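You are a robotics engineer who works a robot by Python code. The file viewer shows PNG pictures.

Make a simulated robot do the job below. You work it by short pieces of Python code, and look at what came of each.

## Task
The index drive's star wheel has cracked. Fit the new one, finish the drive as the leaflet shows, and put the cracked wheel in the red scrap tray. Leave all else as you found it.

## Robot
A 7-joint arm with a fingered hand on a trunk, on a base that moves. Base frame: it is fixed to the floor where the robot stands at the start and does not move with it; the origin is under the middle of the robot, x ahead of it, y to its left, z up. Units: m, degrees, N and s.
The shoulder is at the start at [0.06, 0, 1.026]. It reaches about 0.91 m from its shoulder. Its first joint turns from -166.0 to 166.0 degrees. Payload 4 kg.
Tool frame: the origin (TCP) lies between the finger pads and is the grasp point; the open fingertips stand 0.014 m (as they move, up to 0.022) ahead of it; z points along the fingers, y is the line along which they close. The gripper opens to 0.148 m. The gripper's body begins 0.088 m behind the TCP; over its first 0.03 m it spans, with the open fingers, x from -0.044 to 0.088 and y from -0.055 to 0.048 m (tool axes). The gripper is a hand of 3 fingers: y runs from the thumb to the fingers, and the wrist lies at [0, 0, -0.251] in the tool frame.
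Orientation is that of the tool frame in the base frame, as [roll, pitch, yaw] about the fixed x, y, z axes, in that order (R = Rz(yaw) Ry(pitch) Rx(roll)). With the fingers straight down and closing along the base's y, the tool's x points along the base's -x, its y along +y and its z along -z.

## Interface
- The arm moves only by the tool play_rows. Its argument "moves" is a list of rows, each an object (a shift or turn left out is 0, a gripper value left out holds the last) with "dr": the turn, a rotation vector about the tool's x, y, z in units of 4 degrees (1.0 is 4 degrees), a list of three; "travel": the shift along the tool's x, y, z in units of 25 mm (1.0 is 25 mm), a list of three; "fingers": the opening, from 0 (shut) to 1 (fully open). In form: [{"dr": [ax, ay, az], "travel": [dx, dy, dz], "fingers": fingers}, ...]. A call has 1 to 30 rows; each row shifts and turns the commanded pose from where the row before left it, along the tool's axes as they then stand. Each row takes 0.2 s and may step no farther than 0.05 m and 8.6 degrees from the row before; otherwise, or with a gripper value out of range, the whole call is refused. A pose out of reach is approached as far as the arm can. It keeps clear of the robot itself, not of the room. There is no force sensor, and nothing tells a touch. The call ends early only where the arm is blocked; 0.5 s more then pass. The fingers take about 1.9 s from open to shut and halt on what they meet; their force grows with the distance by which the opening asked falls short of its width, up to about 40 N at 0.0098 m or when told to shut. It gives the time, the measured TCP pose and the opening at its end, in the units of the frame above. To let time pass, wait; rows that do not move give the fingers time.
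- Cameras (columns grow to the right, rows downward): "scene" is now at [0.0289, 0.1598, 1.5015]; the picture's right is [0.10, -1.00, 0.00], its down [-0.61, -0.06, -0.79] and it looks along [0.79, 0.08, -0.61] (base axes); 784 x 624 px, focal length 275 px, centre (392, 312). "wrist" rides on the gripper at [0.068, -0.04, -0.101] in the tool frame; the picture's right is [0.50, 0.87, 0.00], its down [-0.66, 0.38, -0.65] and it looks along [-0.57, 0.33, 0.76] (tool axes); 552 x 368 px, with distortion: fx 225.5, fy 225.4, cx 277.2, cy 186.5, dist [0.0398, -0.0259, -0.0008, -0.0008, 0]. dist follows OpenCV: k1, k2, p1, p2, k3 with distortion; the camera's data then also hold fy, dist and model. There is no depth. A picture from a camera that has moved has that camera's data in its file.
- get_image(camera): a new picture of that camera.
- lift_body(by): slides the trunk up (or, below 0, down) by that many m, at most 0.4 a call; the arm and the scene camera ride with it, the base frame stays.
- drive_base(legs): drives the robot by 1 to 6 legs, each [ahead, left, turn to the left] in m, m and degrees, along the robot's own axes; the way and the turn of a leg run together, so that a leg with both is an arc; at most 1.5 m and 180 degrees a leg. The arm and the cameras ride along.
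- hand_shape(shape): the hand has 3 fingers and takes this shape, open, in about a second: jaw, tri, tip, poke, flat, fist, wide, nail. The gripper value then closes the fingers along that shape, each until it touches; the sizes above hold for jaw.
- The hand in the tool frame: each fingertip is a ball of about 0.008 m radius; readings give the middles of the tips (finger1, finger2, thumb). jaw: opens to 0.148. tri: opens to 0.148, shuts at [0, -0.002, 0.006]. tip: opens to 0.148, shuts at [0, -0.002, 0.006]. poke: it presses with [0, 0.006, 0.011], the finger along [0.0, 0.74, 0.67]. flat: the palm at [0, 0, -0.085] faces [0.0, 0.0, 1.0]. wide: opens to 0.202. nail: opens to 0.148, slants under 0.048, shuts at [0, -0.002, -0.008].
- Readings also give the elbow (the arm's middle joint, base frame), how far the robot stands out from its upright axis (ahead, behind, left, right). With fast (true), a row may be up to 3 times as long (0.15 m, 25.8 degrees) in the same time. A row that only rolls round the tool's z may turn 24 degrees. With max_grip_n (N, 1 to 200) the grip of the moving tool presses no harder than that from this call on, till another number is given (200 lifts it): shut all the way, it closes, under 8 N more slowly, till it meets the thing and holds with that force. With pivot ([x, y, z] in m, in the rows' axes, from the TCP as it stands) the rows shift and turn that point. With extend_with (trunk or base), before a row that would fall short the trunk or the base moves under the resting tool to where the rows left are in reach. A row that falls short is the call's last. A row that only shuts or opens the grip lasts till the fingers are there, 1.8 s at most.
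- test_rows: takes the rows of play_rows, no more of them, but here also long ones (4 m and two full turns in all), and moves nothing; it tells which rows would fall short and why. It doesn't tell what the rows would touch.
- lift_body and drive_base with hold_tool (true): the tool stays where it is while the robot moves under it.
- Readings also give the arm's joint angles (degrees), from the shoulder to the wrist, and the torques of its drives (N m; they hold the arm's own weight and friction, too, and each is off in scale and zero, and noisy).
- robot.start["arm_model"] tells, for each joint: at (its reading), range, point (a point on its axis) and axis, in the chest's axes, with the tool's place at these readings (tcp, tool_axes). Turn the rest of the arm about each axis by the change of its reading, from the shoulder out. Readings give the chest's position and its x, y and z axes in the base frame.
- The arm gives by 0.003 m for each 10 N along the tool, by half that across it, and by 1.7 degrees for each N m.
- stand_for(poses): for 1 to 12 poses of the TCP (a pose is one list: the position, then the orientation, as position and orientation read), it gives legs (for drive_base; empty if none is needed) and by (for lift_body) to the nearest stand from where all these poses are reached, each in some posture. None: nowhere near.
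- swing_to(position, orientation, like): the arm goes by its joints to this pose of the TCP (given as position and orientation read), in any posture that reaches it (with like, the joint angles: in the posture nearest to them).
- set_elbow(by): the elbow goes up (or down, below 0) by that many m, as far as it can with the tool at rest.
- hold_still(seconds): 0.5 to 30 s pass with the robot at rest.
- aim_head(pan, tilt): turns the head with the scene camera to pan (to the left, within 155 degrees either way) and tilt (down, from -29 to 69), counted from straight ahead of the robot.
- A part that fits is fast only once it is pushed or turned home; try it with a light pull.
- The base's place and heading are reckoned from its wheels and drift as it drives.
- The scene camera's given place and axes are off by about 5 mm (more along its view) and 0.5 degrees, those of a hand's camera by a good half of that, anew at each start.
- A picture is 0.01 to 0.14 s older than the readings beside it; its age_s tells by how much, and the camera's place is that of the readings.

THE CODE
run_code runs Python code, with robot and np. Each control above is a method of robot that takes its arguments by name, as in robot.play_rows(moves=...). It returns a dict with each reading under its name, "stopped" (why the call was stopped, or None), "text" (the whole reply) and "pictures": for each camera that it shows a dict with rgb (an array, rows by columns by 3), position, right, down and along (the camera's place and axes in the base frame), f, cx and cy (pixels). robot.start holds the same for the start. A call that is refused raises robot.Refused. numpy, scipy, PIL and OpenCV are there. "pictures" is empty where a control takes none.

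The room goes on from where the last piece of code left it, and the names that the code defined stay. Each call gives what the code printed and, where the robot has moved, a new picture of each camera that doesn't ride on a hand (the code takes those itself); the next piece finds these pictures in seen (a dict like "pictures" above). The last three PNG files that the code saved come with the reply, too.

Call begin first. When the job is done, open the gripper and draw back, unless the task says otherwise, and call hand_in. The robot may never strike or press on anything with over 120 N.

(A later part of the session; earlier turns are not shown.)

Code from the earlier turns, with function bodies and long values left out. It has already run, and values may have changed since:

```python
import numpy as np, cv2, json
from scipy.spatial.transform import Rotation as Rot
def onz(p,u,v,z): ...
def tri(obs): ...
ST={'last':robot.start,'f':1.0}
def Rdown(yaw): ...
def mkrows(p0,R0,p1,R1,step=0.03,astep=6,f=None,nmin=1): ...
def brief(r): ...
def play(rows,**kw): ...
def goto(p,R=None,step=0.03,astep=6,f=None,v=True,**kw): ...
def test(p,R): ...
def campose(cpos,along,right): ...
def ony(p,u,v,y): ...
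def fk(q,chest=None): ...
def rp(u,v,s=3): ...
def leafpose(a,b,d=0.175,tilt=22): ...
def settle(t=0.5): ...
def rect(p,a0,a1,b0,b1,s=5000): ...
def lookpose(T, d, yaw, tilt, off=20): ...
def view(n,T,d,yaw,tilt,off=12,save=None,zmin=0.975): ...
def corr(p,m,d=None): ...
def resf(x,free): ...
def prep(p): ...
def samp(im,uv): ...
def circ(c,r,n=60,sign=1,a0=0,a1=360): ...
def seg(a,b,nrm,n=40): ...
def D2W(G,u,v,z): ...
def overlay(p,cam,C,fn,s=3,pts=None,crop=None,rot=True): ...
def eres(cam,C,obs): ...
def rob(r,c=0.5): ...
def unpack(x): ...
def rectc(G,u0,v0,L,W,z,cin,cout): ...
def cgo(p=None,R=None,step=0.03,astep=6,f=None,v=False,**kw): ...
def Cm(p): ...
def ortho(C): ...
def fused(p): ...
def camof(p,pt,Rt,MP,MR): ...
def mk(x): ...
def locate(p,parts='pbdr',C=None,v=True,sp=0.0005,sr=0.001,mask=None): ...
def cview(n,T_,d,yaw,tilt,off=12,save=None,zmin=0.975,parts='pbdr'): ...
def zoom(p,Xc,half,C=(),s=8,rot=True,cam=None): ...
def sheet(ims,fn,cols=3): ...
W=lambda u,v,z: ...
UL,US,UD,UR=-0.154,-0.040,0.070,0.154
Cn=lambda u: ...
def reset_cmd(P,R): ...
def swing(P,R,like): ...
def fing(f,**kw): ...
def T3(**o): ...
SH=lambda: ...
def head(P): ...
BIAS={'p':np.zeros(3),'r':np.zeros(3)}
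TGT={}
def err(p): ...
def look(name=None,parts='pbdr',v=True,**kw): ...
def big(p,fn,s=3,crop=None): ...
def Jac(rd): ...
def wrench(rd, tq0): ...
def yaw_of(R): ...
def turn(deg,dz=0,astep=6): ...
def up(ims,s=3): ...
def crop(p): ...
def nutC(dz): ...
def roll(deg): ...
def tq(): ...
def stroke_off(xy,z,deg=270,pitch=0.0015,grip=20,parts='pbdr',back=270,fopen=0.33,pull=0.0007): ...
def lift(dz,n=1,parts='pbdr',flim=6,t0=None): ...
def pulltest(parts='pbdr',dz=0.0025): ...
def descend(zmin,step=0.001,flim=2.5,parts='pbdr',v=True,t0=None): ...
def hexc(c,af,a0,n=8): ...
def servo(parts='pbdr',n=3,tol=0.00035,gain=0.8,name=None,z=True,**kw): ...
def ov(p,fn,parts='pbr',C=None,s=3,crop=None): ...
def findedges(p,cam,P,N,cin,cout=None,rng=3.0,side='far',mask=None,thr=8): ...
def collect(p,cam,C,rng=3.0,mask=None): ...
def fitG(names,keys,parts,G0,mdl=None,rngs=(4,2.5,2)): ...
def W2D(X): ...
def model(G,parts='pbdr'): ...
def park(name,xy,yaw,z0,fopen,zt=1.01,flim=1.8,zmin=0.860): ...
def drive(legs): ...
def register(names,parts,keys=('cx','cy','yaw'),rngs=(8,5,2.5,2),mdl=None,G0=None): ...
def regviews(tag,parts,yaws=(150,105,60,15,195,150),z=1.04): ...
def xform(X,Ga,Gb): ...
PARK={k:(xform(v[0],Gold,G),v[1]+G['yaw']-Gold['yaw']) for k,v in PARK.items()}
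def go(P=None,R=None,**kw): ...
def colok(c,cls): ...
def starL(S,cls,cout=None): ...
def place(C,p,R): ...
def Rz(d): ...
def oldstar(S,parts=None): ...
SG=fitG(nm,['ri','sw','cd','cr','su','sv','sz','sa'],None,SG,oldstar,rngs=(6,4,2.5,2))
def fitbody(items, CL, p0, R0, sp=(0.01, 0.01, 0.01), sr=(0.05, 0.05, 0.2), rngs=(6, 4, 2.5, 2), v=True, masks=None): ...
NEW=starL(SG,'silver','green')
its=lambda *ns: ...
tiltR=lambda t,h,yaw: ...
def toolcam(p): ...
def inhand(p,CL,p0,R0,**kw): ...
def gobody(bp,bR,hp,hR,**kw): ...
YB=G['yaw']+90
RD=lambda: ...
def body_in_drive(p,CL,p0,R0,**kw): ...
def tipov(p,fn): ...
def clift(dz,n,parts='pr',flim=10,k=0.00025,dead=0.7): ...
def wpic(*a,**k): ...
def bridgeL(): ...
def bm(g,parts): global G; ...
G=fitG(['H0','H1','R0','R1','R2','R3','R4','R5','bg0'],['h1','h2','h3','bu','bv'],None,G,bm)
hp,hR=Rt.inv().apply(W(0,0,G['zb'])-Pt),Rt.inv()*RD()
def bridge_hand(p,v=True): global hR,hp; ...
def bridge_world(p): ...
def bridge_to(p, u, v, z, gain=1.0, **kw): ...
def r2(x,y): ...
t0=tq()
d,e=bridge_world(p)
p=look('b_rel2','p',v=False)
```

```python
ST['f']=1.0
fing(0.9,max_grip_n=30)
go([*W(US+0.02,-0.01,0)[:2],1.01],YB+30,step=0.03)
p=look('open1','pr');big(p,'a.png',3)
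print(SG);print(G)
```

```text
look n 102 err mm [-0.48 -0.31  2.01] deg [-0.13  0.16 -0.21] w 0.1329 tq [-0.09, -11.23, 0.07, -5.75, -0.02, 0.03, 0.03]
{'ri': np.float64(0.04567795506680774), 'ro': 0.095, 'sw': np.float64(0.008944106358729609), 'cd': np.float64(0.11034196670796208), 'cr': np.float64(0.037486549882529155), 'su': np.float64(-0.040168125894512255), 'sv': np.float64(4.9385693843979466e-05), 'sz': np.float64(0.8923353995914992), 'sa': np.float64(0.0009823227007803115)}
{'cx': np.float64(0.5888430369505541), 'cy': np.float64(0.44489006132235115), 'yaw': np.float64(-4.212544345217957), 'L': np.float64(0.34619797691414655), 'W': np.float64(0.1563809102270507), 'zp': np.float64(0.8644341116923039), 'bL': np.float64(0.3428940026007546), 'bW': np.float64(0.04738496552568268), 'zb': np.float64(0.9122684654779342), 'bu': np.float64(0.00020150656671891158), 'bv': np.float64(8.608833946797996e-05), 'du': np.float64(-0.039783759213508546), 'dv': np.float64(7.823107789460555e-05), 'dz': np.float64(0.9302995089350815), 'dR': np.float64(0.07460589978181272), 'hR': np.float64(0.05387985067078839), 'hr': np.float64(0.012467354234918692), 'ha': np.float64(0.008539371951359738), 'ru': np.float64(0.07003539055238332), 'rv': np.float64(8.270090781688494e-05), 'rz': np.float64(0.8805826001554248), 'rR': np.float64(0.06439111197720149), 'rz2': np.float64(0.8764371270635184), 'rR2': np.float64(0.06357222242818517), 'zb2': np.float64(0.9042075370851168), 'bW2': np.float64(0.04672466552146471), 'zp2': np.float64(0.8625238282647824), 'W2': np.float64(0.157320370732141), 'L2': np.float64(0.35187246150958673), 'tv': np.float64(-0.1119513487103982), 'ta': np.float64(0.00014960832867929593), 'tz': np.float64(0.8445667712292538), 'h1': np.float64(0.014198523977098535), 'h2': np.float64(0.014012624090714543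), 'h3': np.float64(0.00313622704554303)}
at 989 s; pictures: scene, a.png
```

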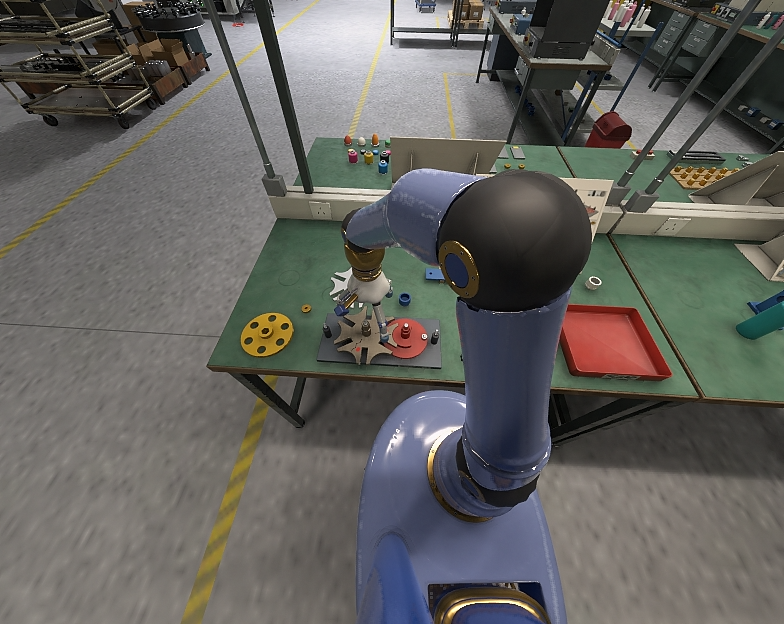

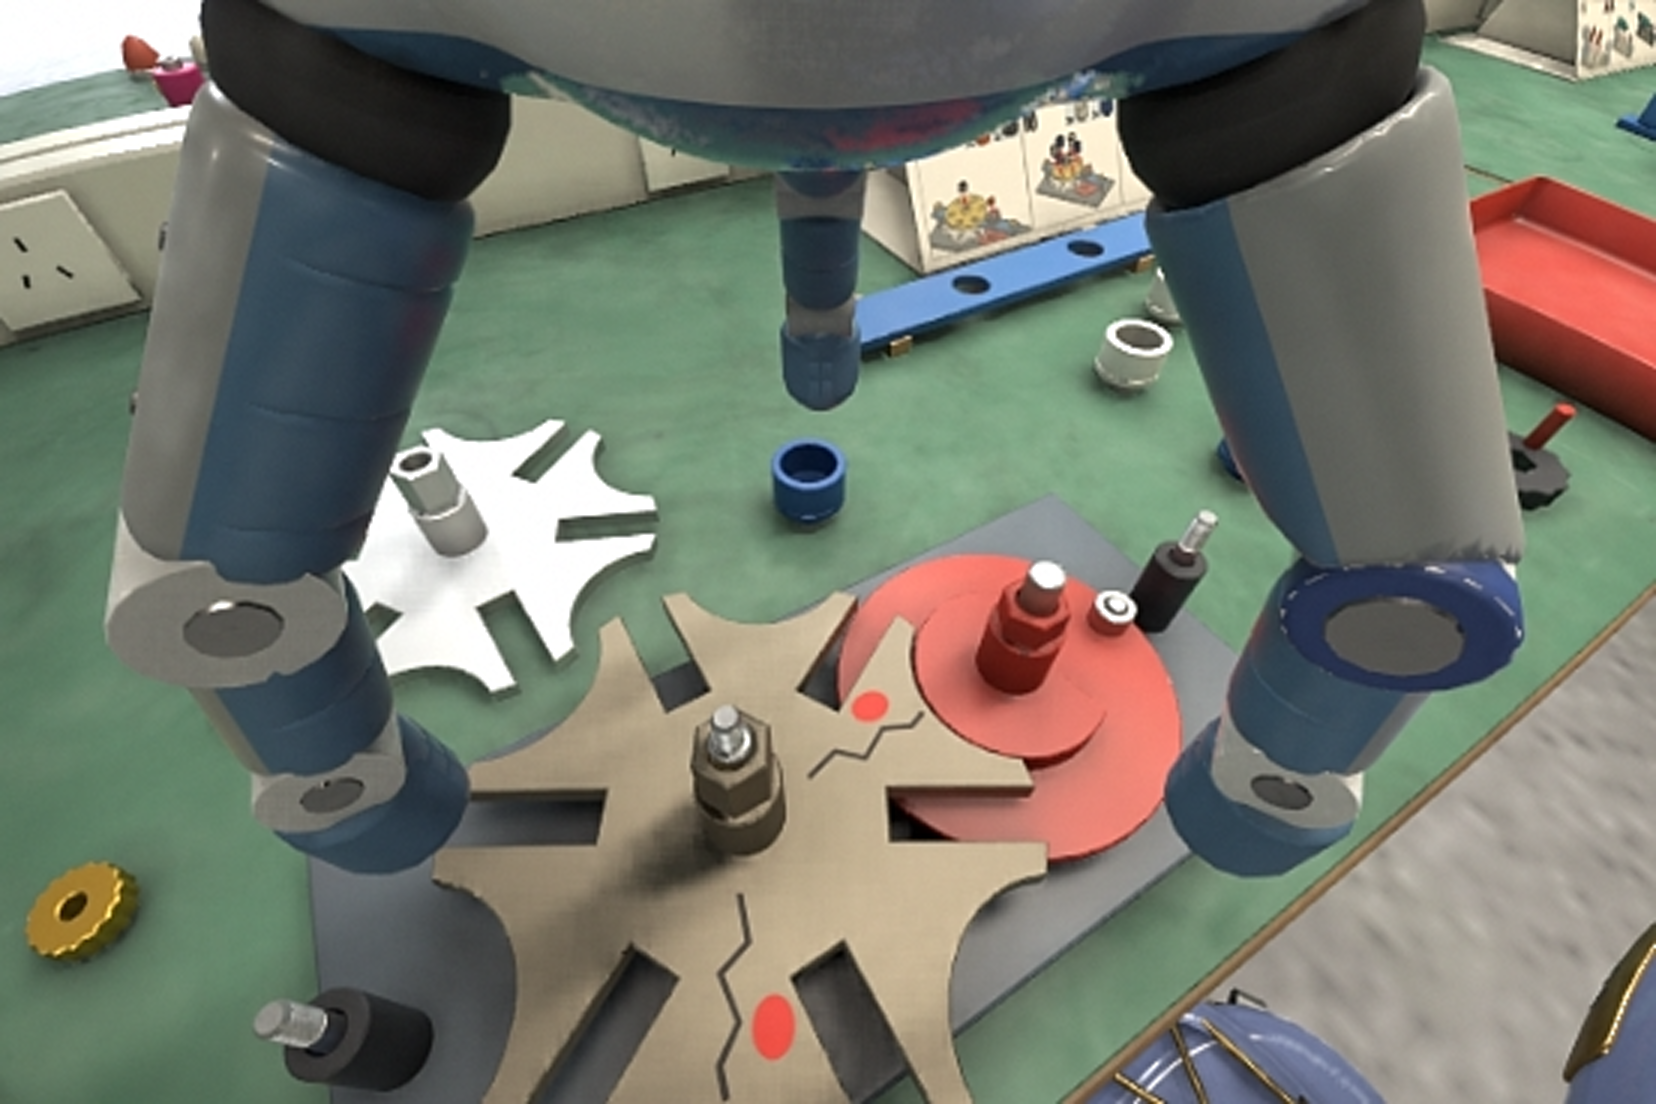

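```python
go([0.60,-0.10,1.08],60,step=0.04);settle();p1=wpic('tray1');big(p1,'a.png',3)
go([0.58,-0.21,1.08],150,step=0.04,astep=8);settle();p2=wpic('tray2');big(p2,'b.png',3)
print(ST['last']['joint angles'])
```

```text
[46.2, 45.1, -18.5, 54.4, 13.3, 82.4, -121.4]
at 996 s; pictures: scene, a.png, b.png
```

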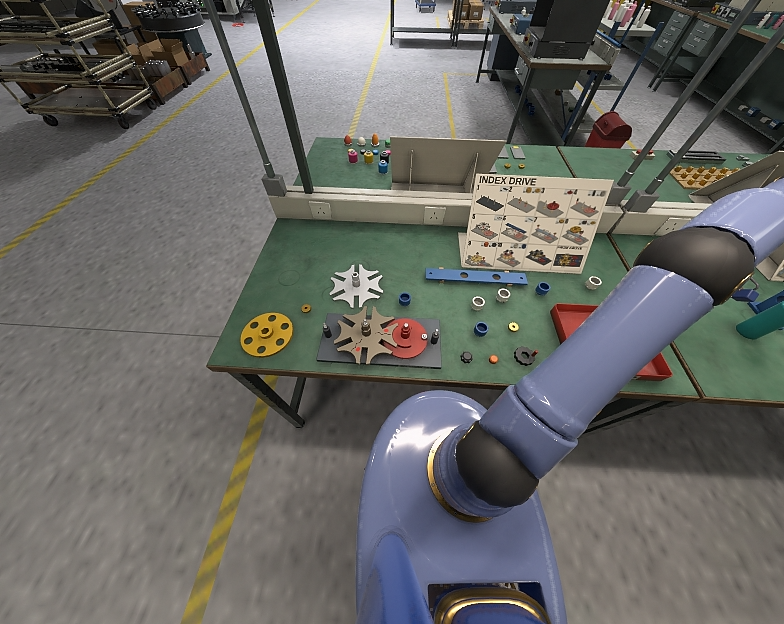

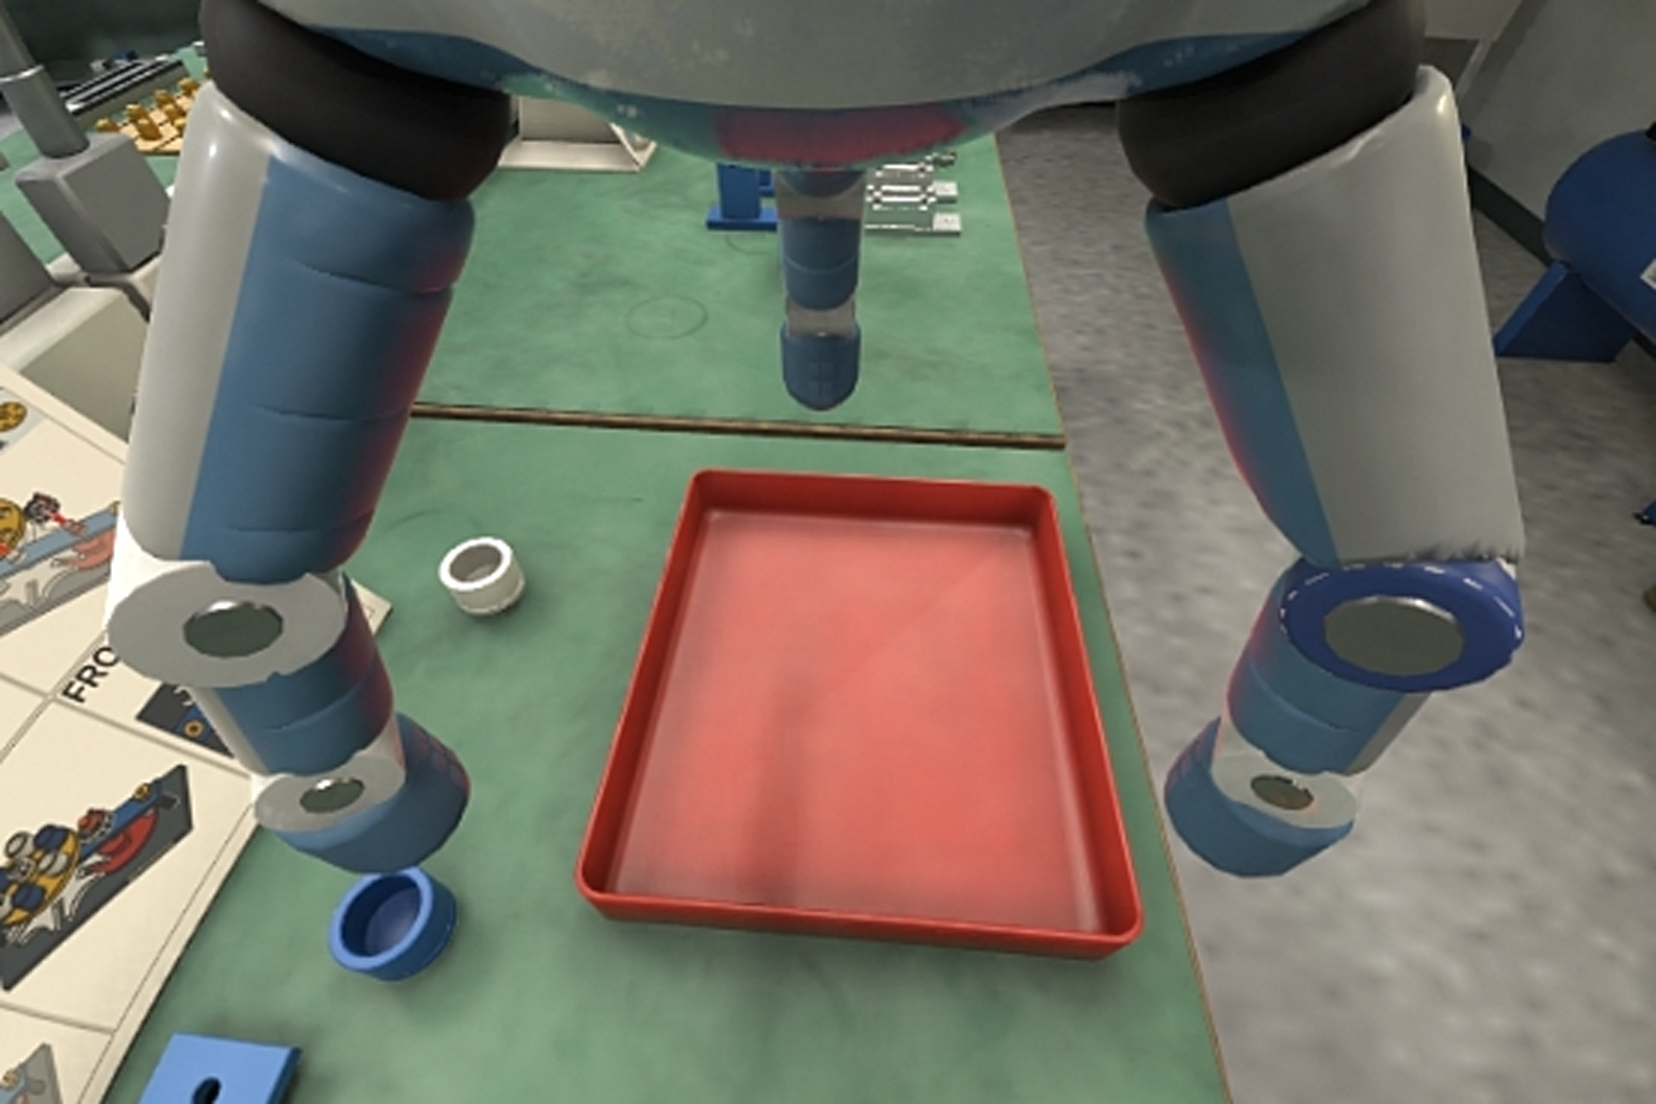

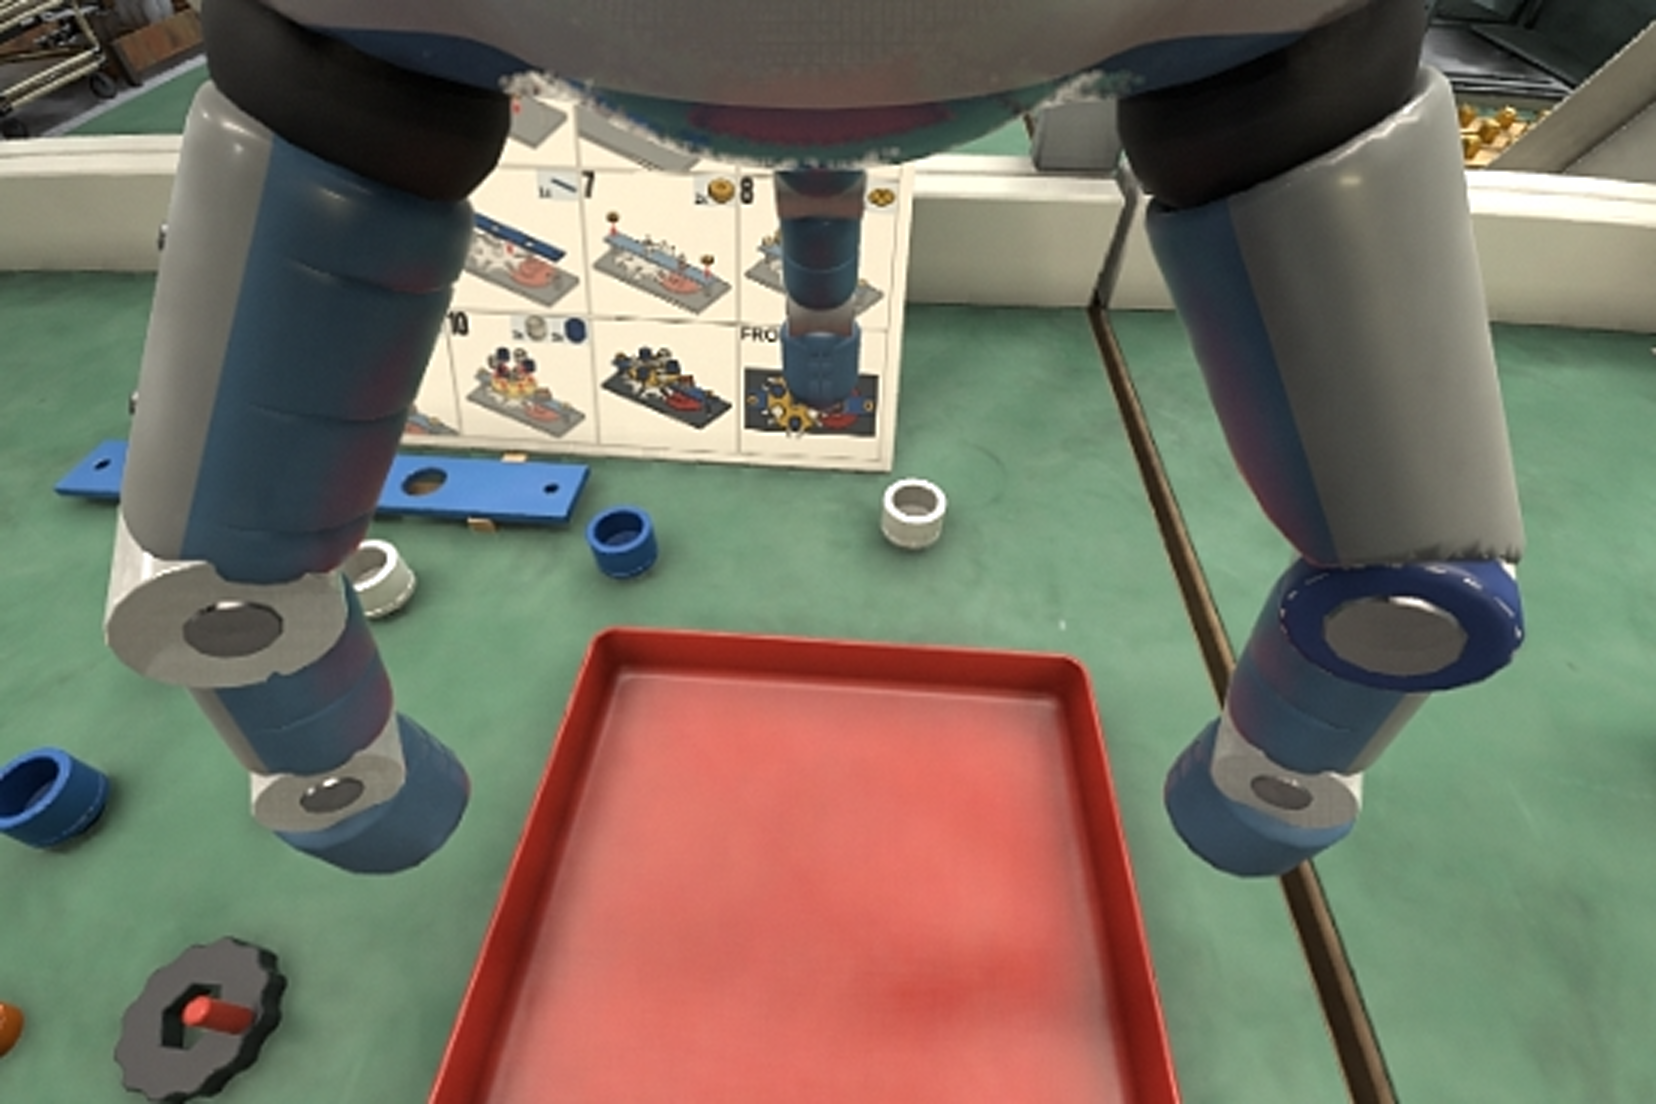

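```python
print(T3(tray1=(578,905),tray2=(598,628)) if False else '')
print(tri([(p1,*rp(580,895)),(p2,*rp(600,630))]))
print(tri([(p1,*rp(695,472)),(p2,*rp(1083,658))]))
for xy in [(575,905),(692,470),(1050,486),(1145,945)]: print(onz(p1,*rp(*xy),0.882).round(4))
for xy in [(712,515),(1028,528)]: print('floor',onz(p1,*rp(*xy),0.853).round(4))
print('F',tri([(p1,*rp(478,562)),(p2,*rp(914,500))]))
print('E',tri([(p1,*rp(383,917)),(p2,*rp(621,528))]))
OLD=starL(SG,'tan')
print(NEW[0][2:], len(NEW), len(OLD))
YS=G['yaw']+1+90
go([0.6,0.2,1.06],YS,step=0.045,astep=8)
fing(0.4,max_grip_n=30)
go([*W(US,0,0)[:2],0.985],YS,step=0.035)
p=servo('pr',n=3);
P,R=body_in_drive(p,OLD,W(US,0,0.8923),Rot.from_euler('z',G['yaw']+1,degrees=True),sp=(0.002,0.002,0.001),sr=(0.005,0.005,0.05))
big(p,'a.png',3)
```

```text
(array([ 0.6959, -0.0945,  0.8849]), [[0.2, 0.2], [0.1, -0.2]])
(array([ 0.6812, -0.3415,  0.8819]), [[-0.2, -0.2], [-0.1, 0.3]])
[ 0.6977 -0.0915  0.882 ]
[ 0.6838 -0.3437  0.882 ]
[ 0.4572 -0.328   0.882 ]
[ 0.477  -0.0779  0.882 ]
floor [ 0.6732 -0.3312  0.853 ]
floor [ 0.4662 -0.3188  0.853 ]
F (array([ 0.7942, -0.2668,  0.8817]), [[-0.5, -0.4], [-0.2, 0.5]])
E (array([ 0.7742, -0.0887,  0.8778]), [[-0.0, 0.0], [-0.0, 0.0]])
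('silver', 'green') 24 24
look n 85 err mm [-2.02  0.03  0.47] deg [ 0.17 -0.27  0.24] w 0.0596 tq [0.11, -13.06, 0.21, -5.33, 0.04, -0.03, -0.03]
look n 93 err mm [ 0.2   0.14 -0.31] deg [ 0.14 -0.22  0.19] w 0.0596 tq [-0.13, -12.75, 0.11, -5.51, 0.01, 0.01, 0.01]
  body uvz [-0.0398 -0.0001  0.8922] rpy [ 0.19  0.03 90.47] n 144
at 1005 s; pictures: scene, a.png
```

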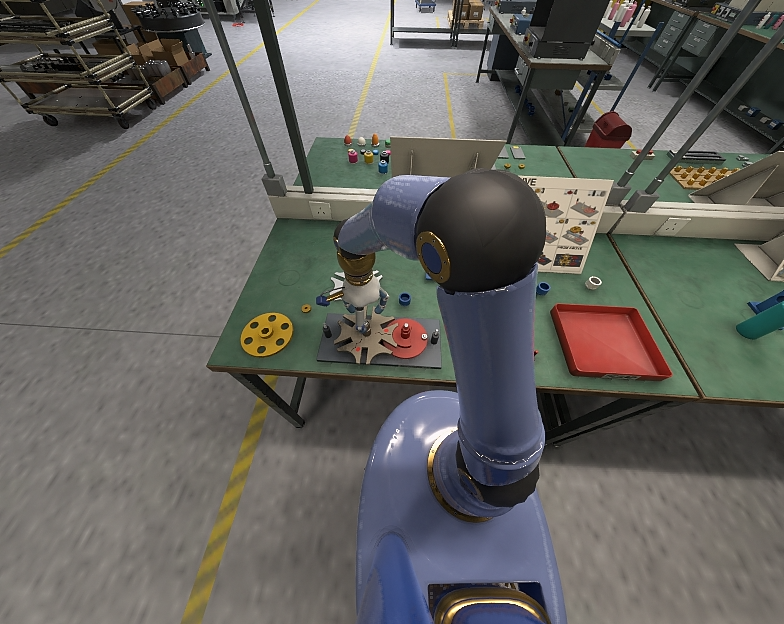

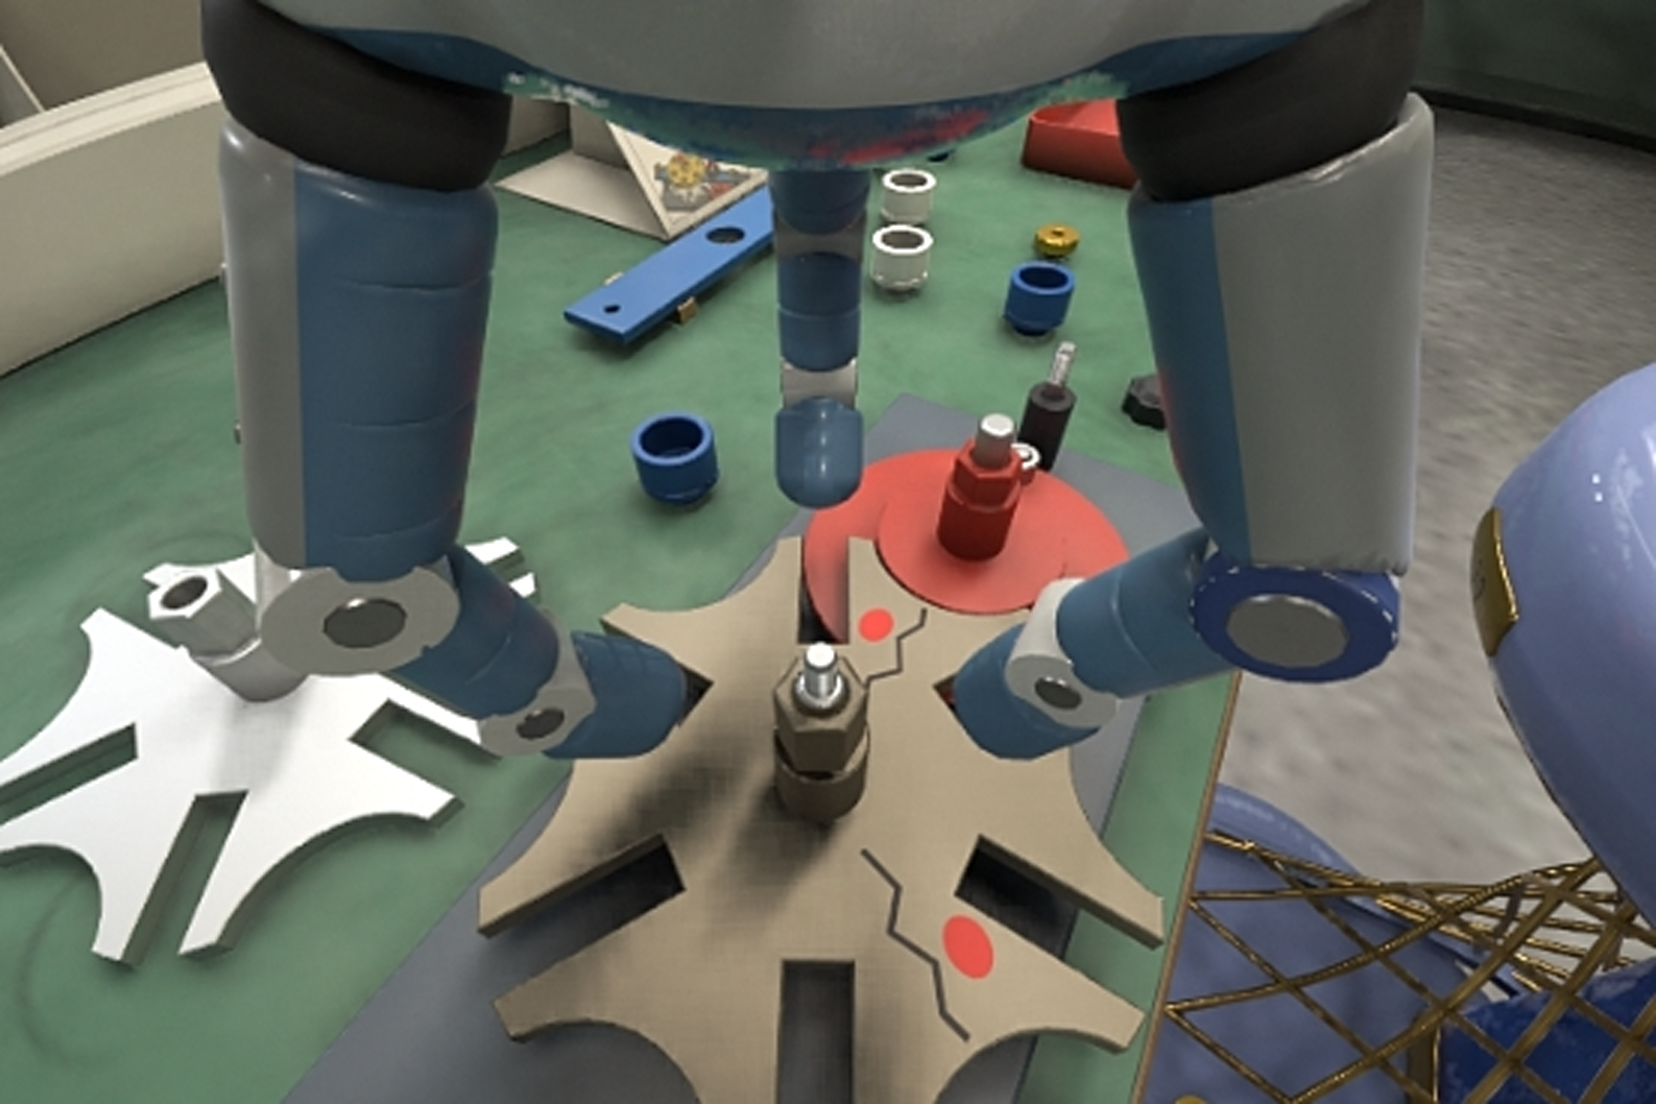

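```python
TRAY=np.array([0.579,-0.210])
go([*W(US+0.0001,0,0)[:2],0.9385],G['yaw']+90.5,step=0.012)
p=servo('pr',n=3);ST['t0']=tq()
fing(0,max_grip_n=30);p=look('os1','pr');print(wrench(ST['last'],ST['t0']).round(2))
def star_hand(p,CL,v=True):
    global hp,hR
    hp,hR=inhand(p,CL,hp,hR,sp=(0.002,0.002,0.002),sr=(0.03,0.03,0.04),rngs=(5,3,2),v=False)
    Pt,Rt=p['T'];P=Pt+Rt.apply(hp);R=Rt*hR;d=W2D(P);e=(RD().inv()*R).as_euler('xyz',degrees=True)
    if v: print('   star in hand',(hp*1e3).round(2),'n',sum(len(o[1]) for o in ST['fobs'][0]),'| uvz',d.round(4),'rpy',e.round(2))
    return d,e
Pt,Rt=p['T'];hp=Rt.inv().apply(P-Pt);hR=Rt.inv()*R
star_hand(p,OLD)
for i in range(4):
    p,w=clift(0.002,1);star_hand(p,OLD)
big(p,'a.png',3)
```

```text
look n 72 err mm [-0.9  -0.24 -0.31] deg [0.07 0.22 0.18] w 0.0596 tq [-0.22, -14.11, 0.01, -4.81, 0.0, -0.01, -0.02]
look n 65 err mm [ 0.33  0.06 -0.1 ] deg [0.15 0.26 0.14] w 0.0596 tq [-0.21, -13.77, -0.1, -4.88, -0.01, 0.0, 0.0]
look n 67 err mm [ 0.52 -0.11  0.62] deg [ 0.16 -0.2  -0.29] w 0.0596 tq [-0.24, -13.24, 0.06, -4.96, 0.0, 0.03, 0.01]
look n 41 err mm [ 0.47  0.51 -0.29] deg [ 0.07 -0.16 -0.25] w 0.0165 tq [-0.12, -14.56, -0.19, -5.76, -0.03, -0.03, 0.03]
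[ 0.33 -0.17  3.09 -0.02]
   star in hand [-0.58 -0.52 46.19] n 137 | uvz [-0.0399  0.      0.892 ] rpy [ 0.15  0.06 90.33]
  uvz [-0.0406  0.0003  0.9381] F [ 0.81  0.27  6.33 -0.01] w 0.0168
   star in hand [-0.46 -0.49 46.11] n 136 | uvz [-0.0402 -0.      0.892 ] rpy [ 0.21  0.35 90.05]
  uvz [-0.0401  0.0004  0.9408] F [0.87 0.9  5.53 0.01] w 0.0168
   star in hand [-0.47 -0.49 46.14] n 137 | uvz [-0.0397  0.      0.8946] rpy [ 0.3   0.45 90.09]
  uvz [-0.0404  0.0003  0.944 ] F [ 0.11 -0.08  5.33  0.  ] w 0.017
   star in hand [-0.46 -0.56 46.14] n 136 | uvz [-0.04   -0.0001  0.8978] rpy [ 0.21  0.66 90.17]
  uvz [-0.0401  0.0005  0.9454] F [ 0.67 -0.19  5.66 -0.  ] w 0.017
   star in hand [-0.55 -0.5  46.16] n 136 | uvz [-0.0396  0.0001  0.8992] rpy [ 0.04  0.65 90.39]
at 1015 s; pictures: scene, a.png
```

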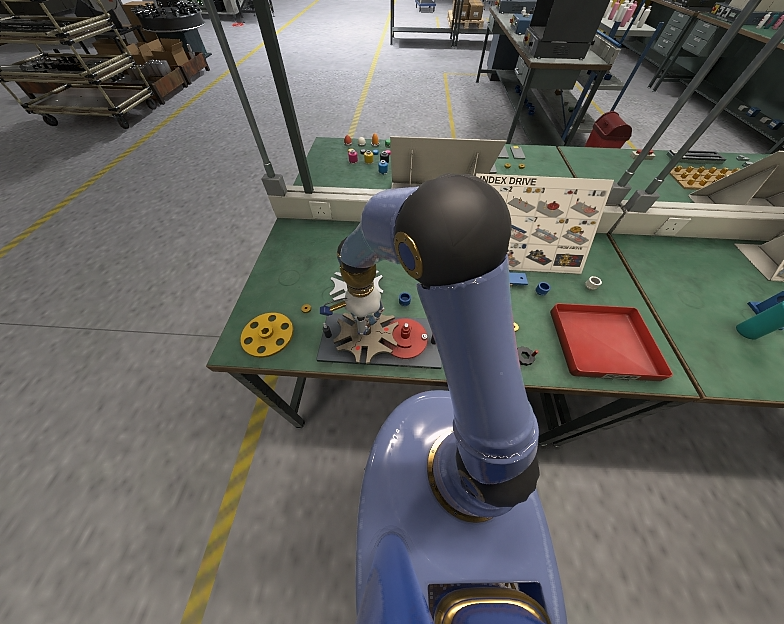

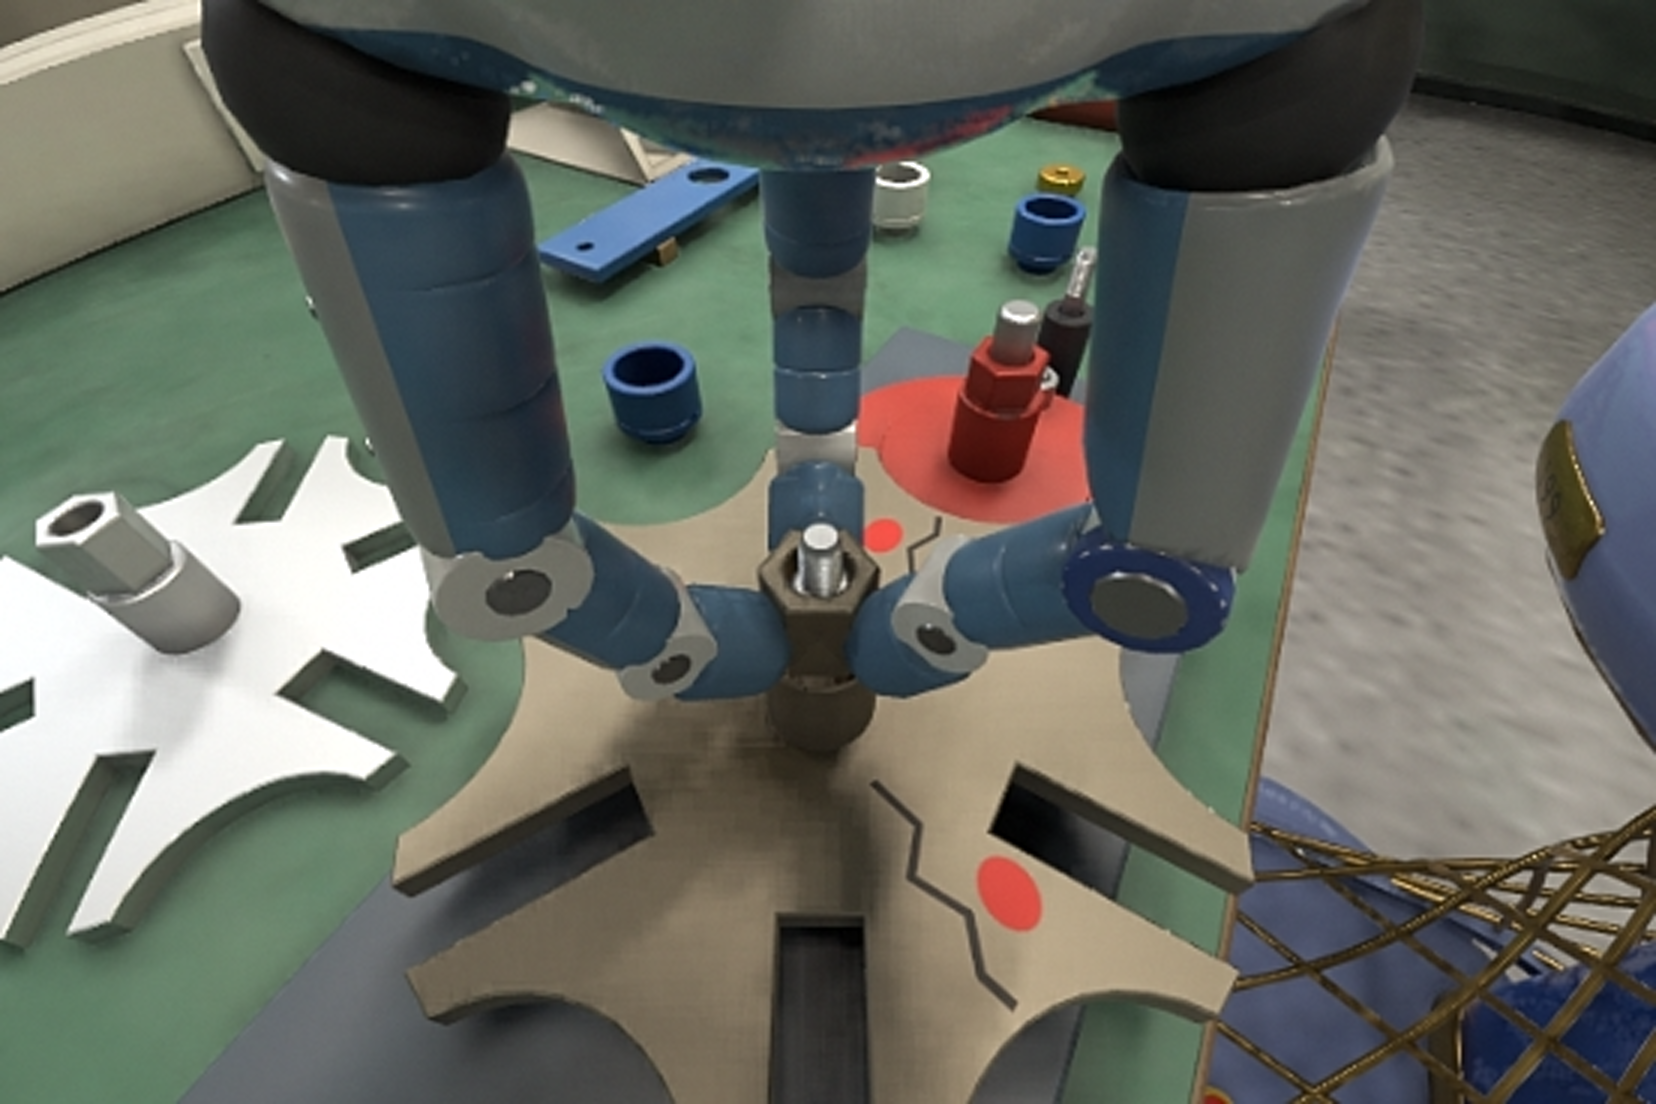

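```python
REF=[]
for i in range(11):
    p,w=clift(0.007,1,flim=11);d,e=star_hand(p,OLD);REF.append((d,e,TGT['p'].copy(),BIAS['p'].copy(),sum(len(o[1]) for o in p['obs'])))
    if w[2]>11: break
big(p,'a.png',3)
```

```text
uvz [-0.0394  0.0005  0.9516] F [0.31 0.14 5.1  0.03] w 0.017
   star in hand [-0.55 -0.54 46.19] n 137 | uvz [-0.039   0.      0.9054] rpy [ 0.05  0.82 90.41]
  uvz [-0.04    0.0002  0.961 ] F [0.24 0.11 5.03 0.01] w 0.017
   star in hand [-0.58 -0.43 46.26] n 134 | uvz [-0.0396 -0.      0.9148] rpy [ 0.02  0.79 89.82]
  uvz [-0.0406  0.0006  0.967 ] F [1.04 0.77 5.73 0.01] w 0.017
   star in hand [-0.85 -0.59 46.37] n 129 | uvz [-0.0398  0.0001  0.9206] rpy [-0.28  0.99 89.54]
  uvz [-0.04    0.0002  0.974 ] F [0.35 0.03 5.08 0.01] w 0.0167
   star in hand [-0.52 -0.28 46.39] n 131 | uvz [-0.0396  0.0001  0.9276] rpy [ 0.02  0.52 90.14]
  uvz [-0.0399  0.0003  0.9807] F [0.28 0.2  5.08 0.  ] w 0.0167
   star in hand [-0.5  -0.22 46.41] n 131 | uvz [-0.0395  0.0002  0.9343] rpy [ 0.07  0.41 90.12]
  uvz [-0.0396  0.0002  0.988 ] F [ 0.52  0.15  5.17 -0.01] w 0.0167
   star in hand [-0.46 -0.14 46.43] n 133 | uvz [-0.0393  0.0002  0.9416] rpy [ 0.14  0.35 90.13]
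  uvz [-0.0396 -0.0002  0.9955] F [0.27 0.02 4.75 0.01] w 0.0167
   star in hand [-0.32  0.05 46.39] n 132 | uvz [-0.0394  0.      0.9491] rpy [ 0.34  0.22 90.11]
  uvz [-0.0393  0.      1.0019] F [0.35 0.27 5.08 0.01] w 0.0167
   star in hand [-0.33  0.03 46.4 ] n 132 | uvz [-0.0391  0.0002  0.9555] rpy [ 0.25  0.2  90.08]
  uvz [-0.0404  0.0004  1.0088] F [ 0.67  0.21  5.01 -0.  ] w 0.0167
   star in hand [-0.32  0.04 46.38] n 131 | uvz [-0.0401  0.0006  0.9624] rpy [ 0.23  0.31 90.09]
  uvz [-0.0396 -0.0004  1.0157] F [0.54 0.3  4.8  0.01] w 0.0167
   star in hand [-0.38  0.02 46.48] n 131 | uvz [-0.0392 -0.0001  0.9693] rpy [ 0.23  0.15 90.15]
  uvz [-0.0398 -0.0003  1.0224] F [0.53 0.44 4.87 0.  ] w 0.0167
   star in hand [-0.32  0.12 46.23] n 123 | uvz [-0.0395 -0.0001  0.9761] rpy [ 0.06  0.11 89.68]
at 1031 s; pictures: scene, a.png
```

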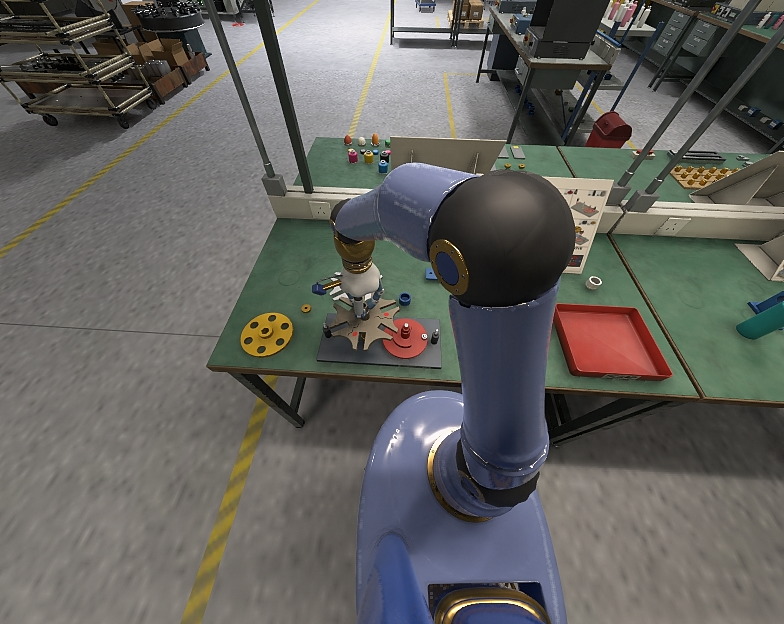

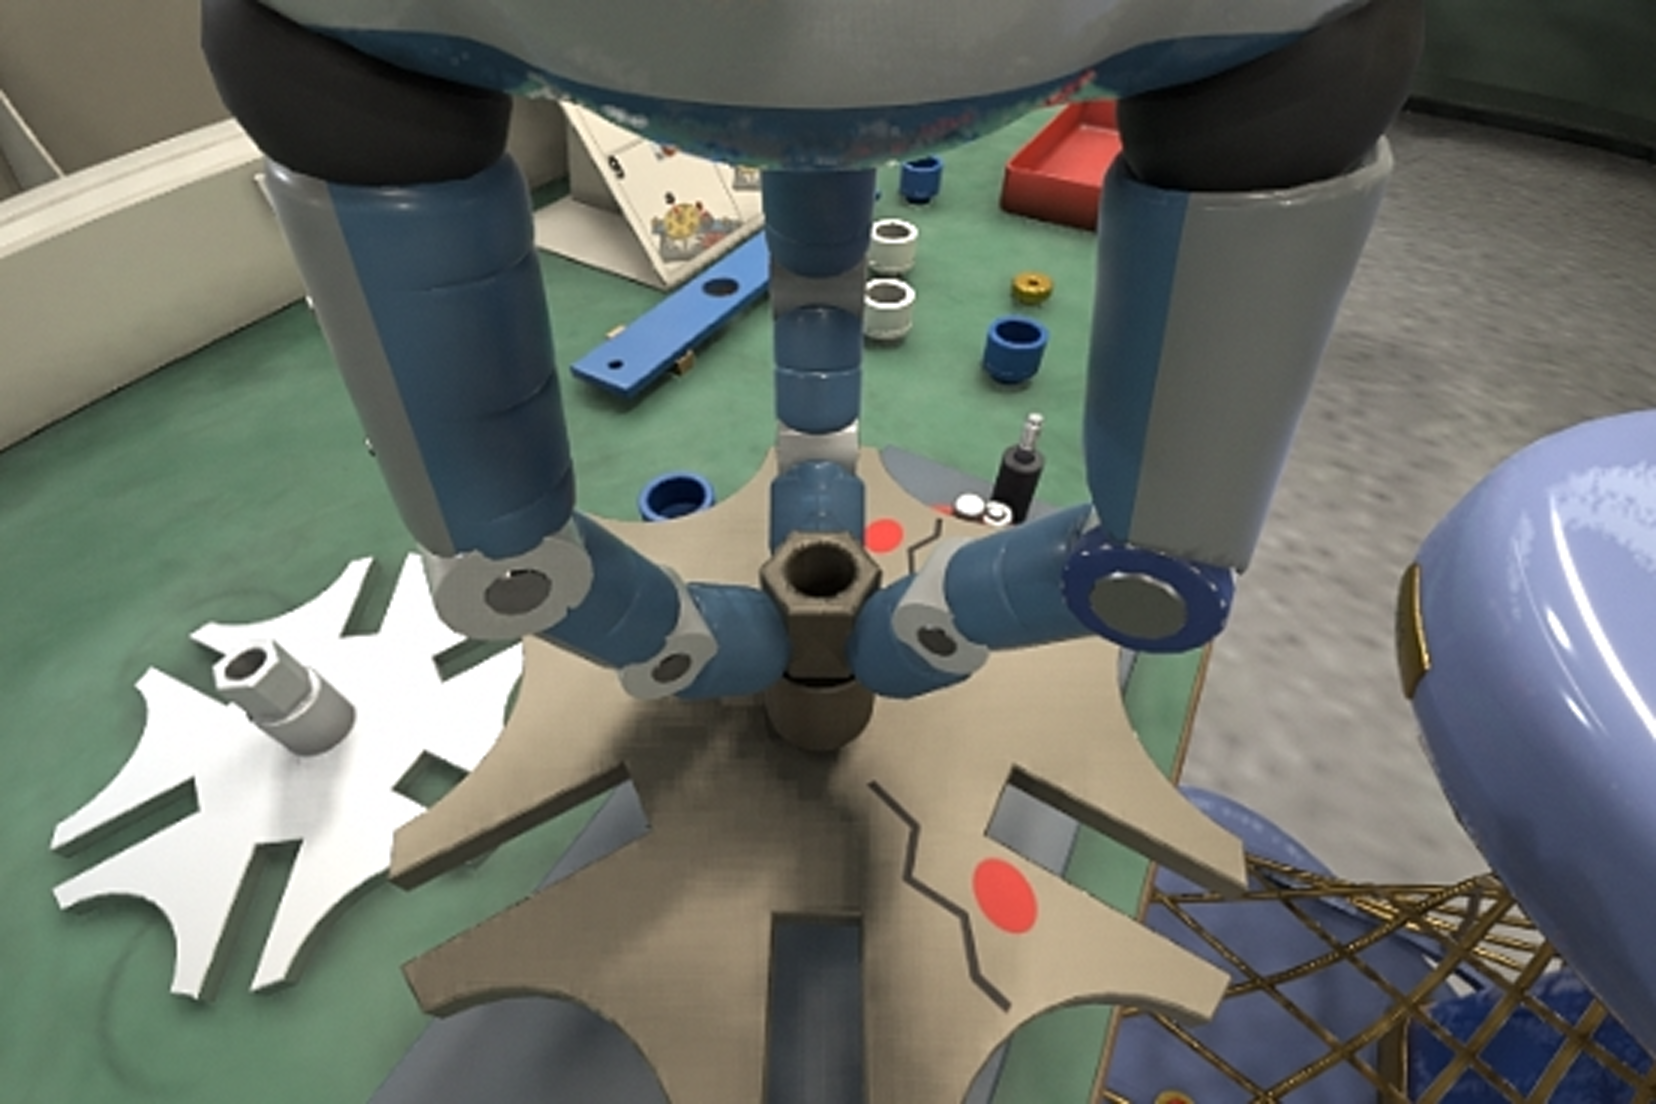

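```python
print([r[4] for r in REF],TGT['p'],BIAS)
BIAS_STAR={k:v.copy() for k,v in BIAS.items()}
go(TGT['p']+[0,0,0.018],step=0.01)
go([*TRAY,1.04],G['yaw']+60,step=0.03)
go([*TRAY,0.955],step=0.02)
p=look('os_tray','p',v=False);star_hand(p,OLD);print(p['T'][0],ST['last']['grip_width'])
big(p,'a.png',3)
```

```text
[48, 50, 50, 49, 50, 49, 52, 47, 48, 50, 32] [0.5911 0.4843 1.0235] {'p': array([-0.0016,  0.0004,  0.0008]), 'r': array([0.0037, 0.0009, 0.    ])}
   star in hand [-0.41  0.17 46.89] n 140 | uvz [0.6541 0.0378 0.9043] rpy [-0.02 -0.83 59.87]
[ 0.5785 -0.2098  0.9512] 0.0169
at 1039 s; pictures: scene, a.png
```

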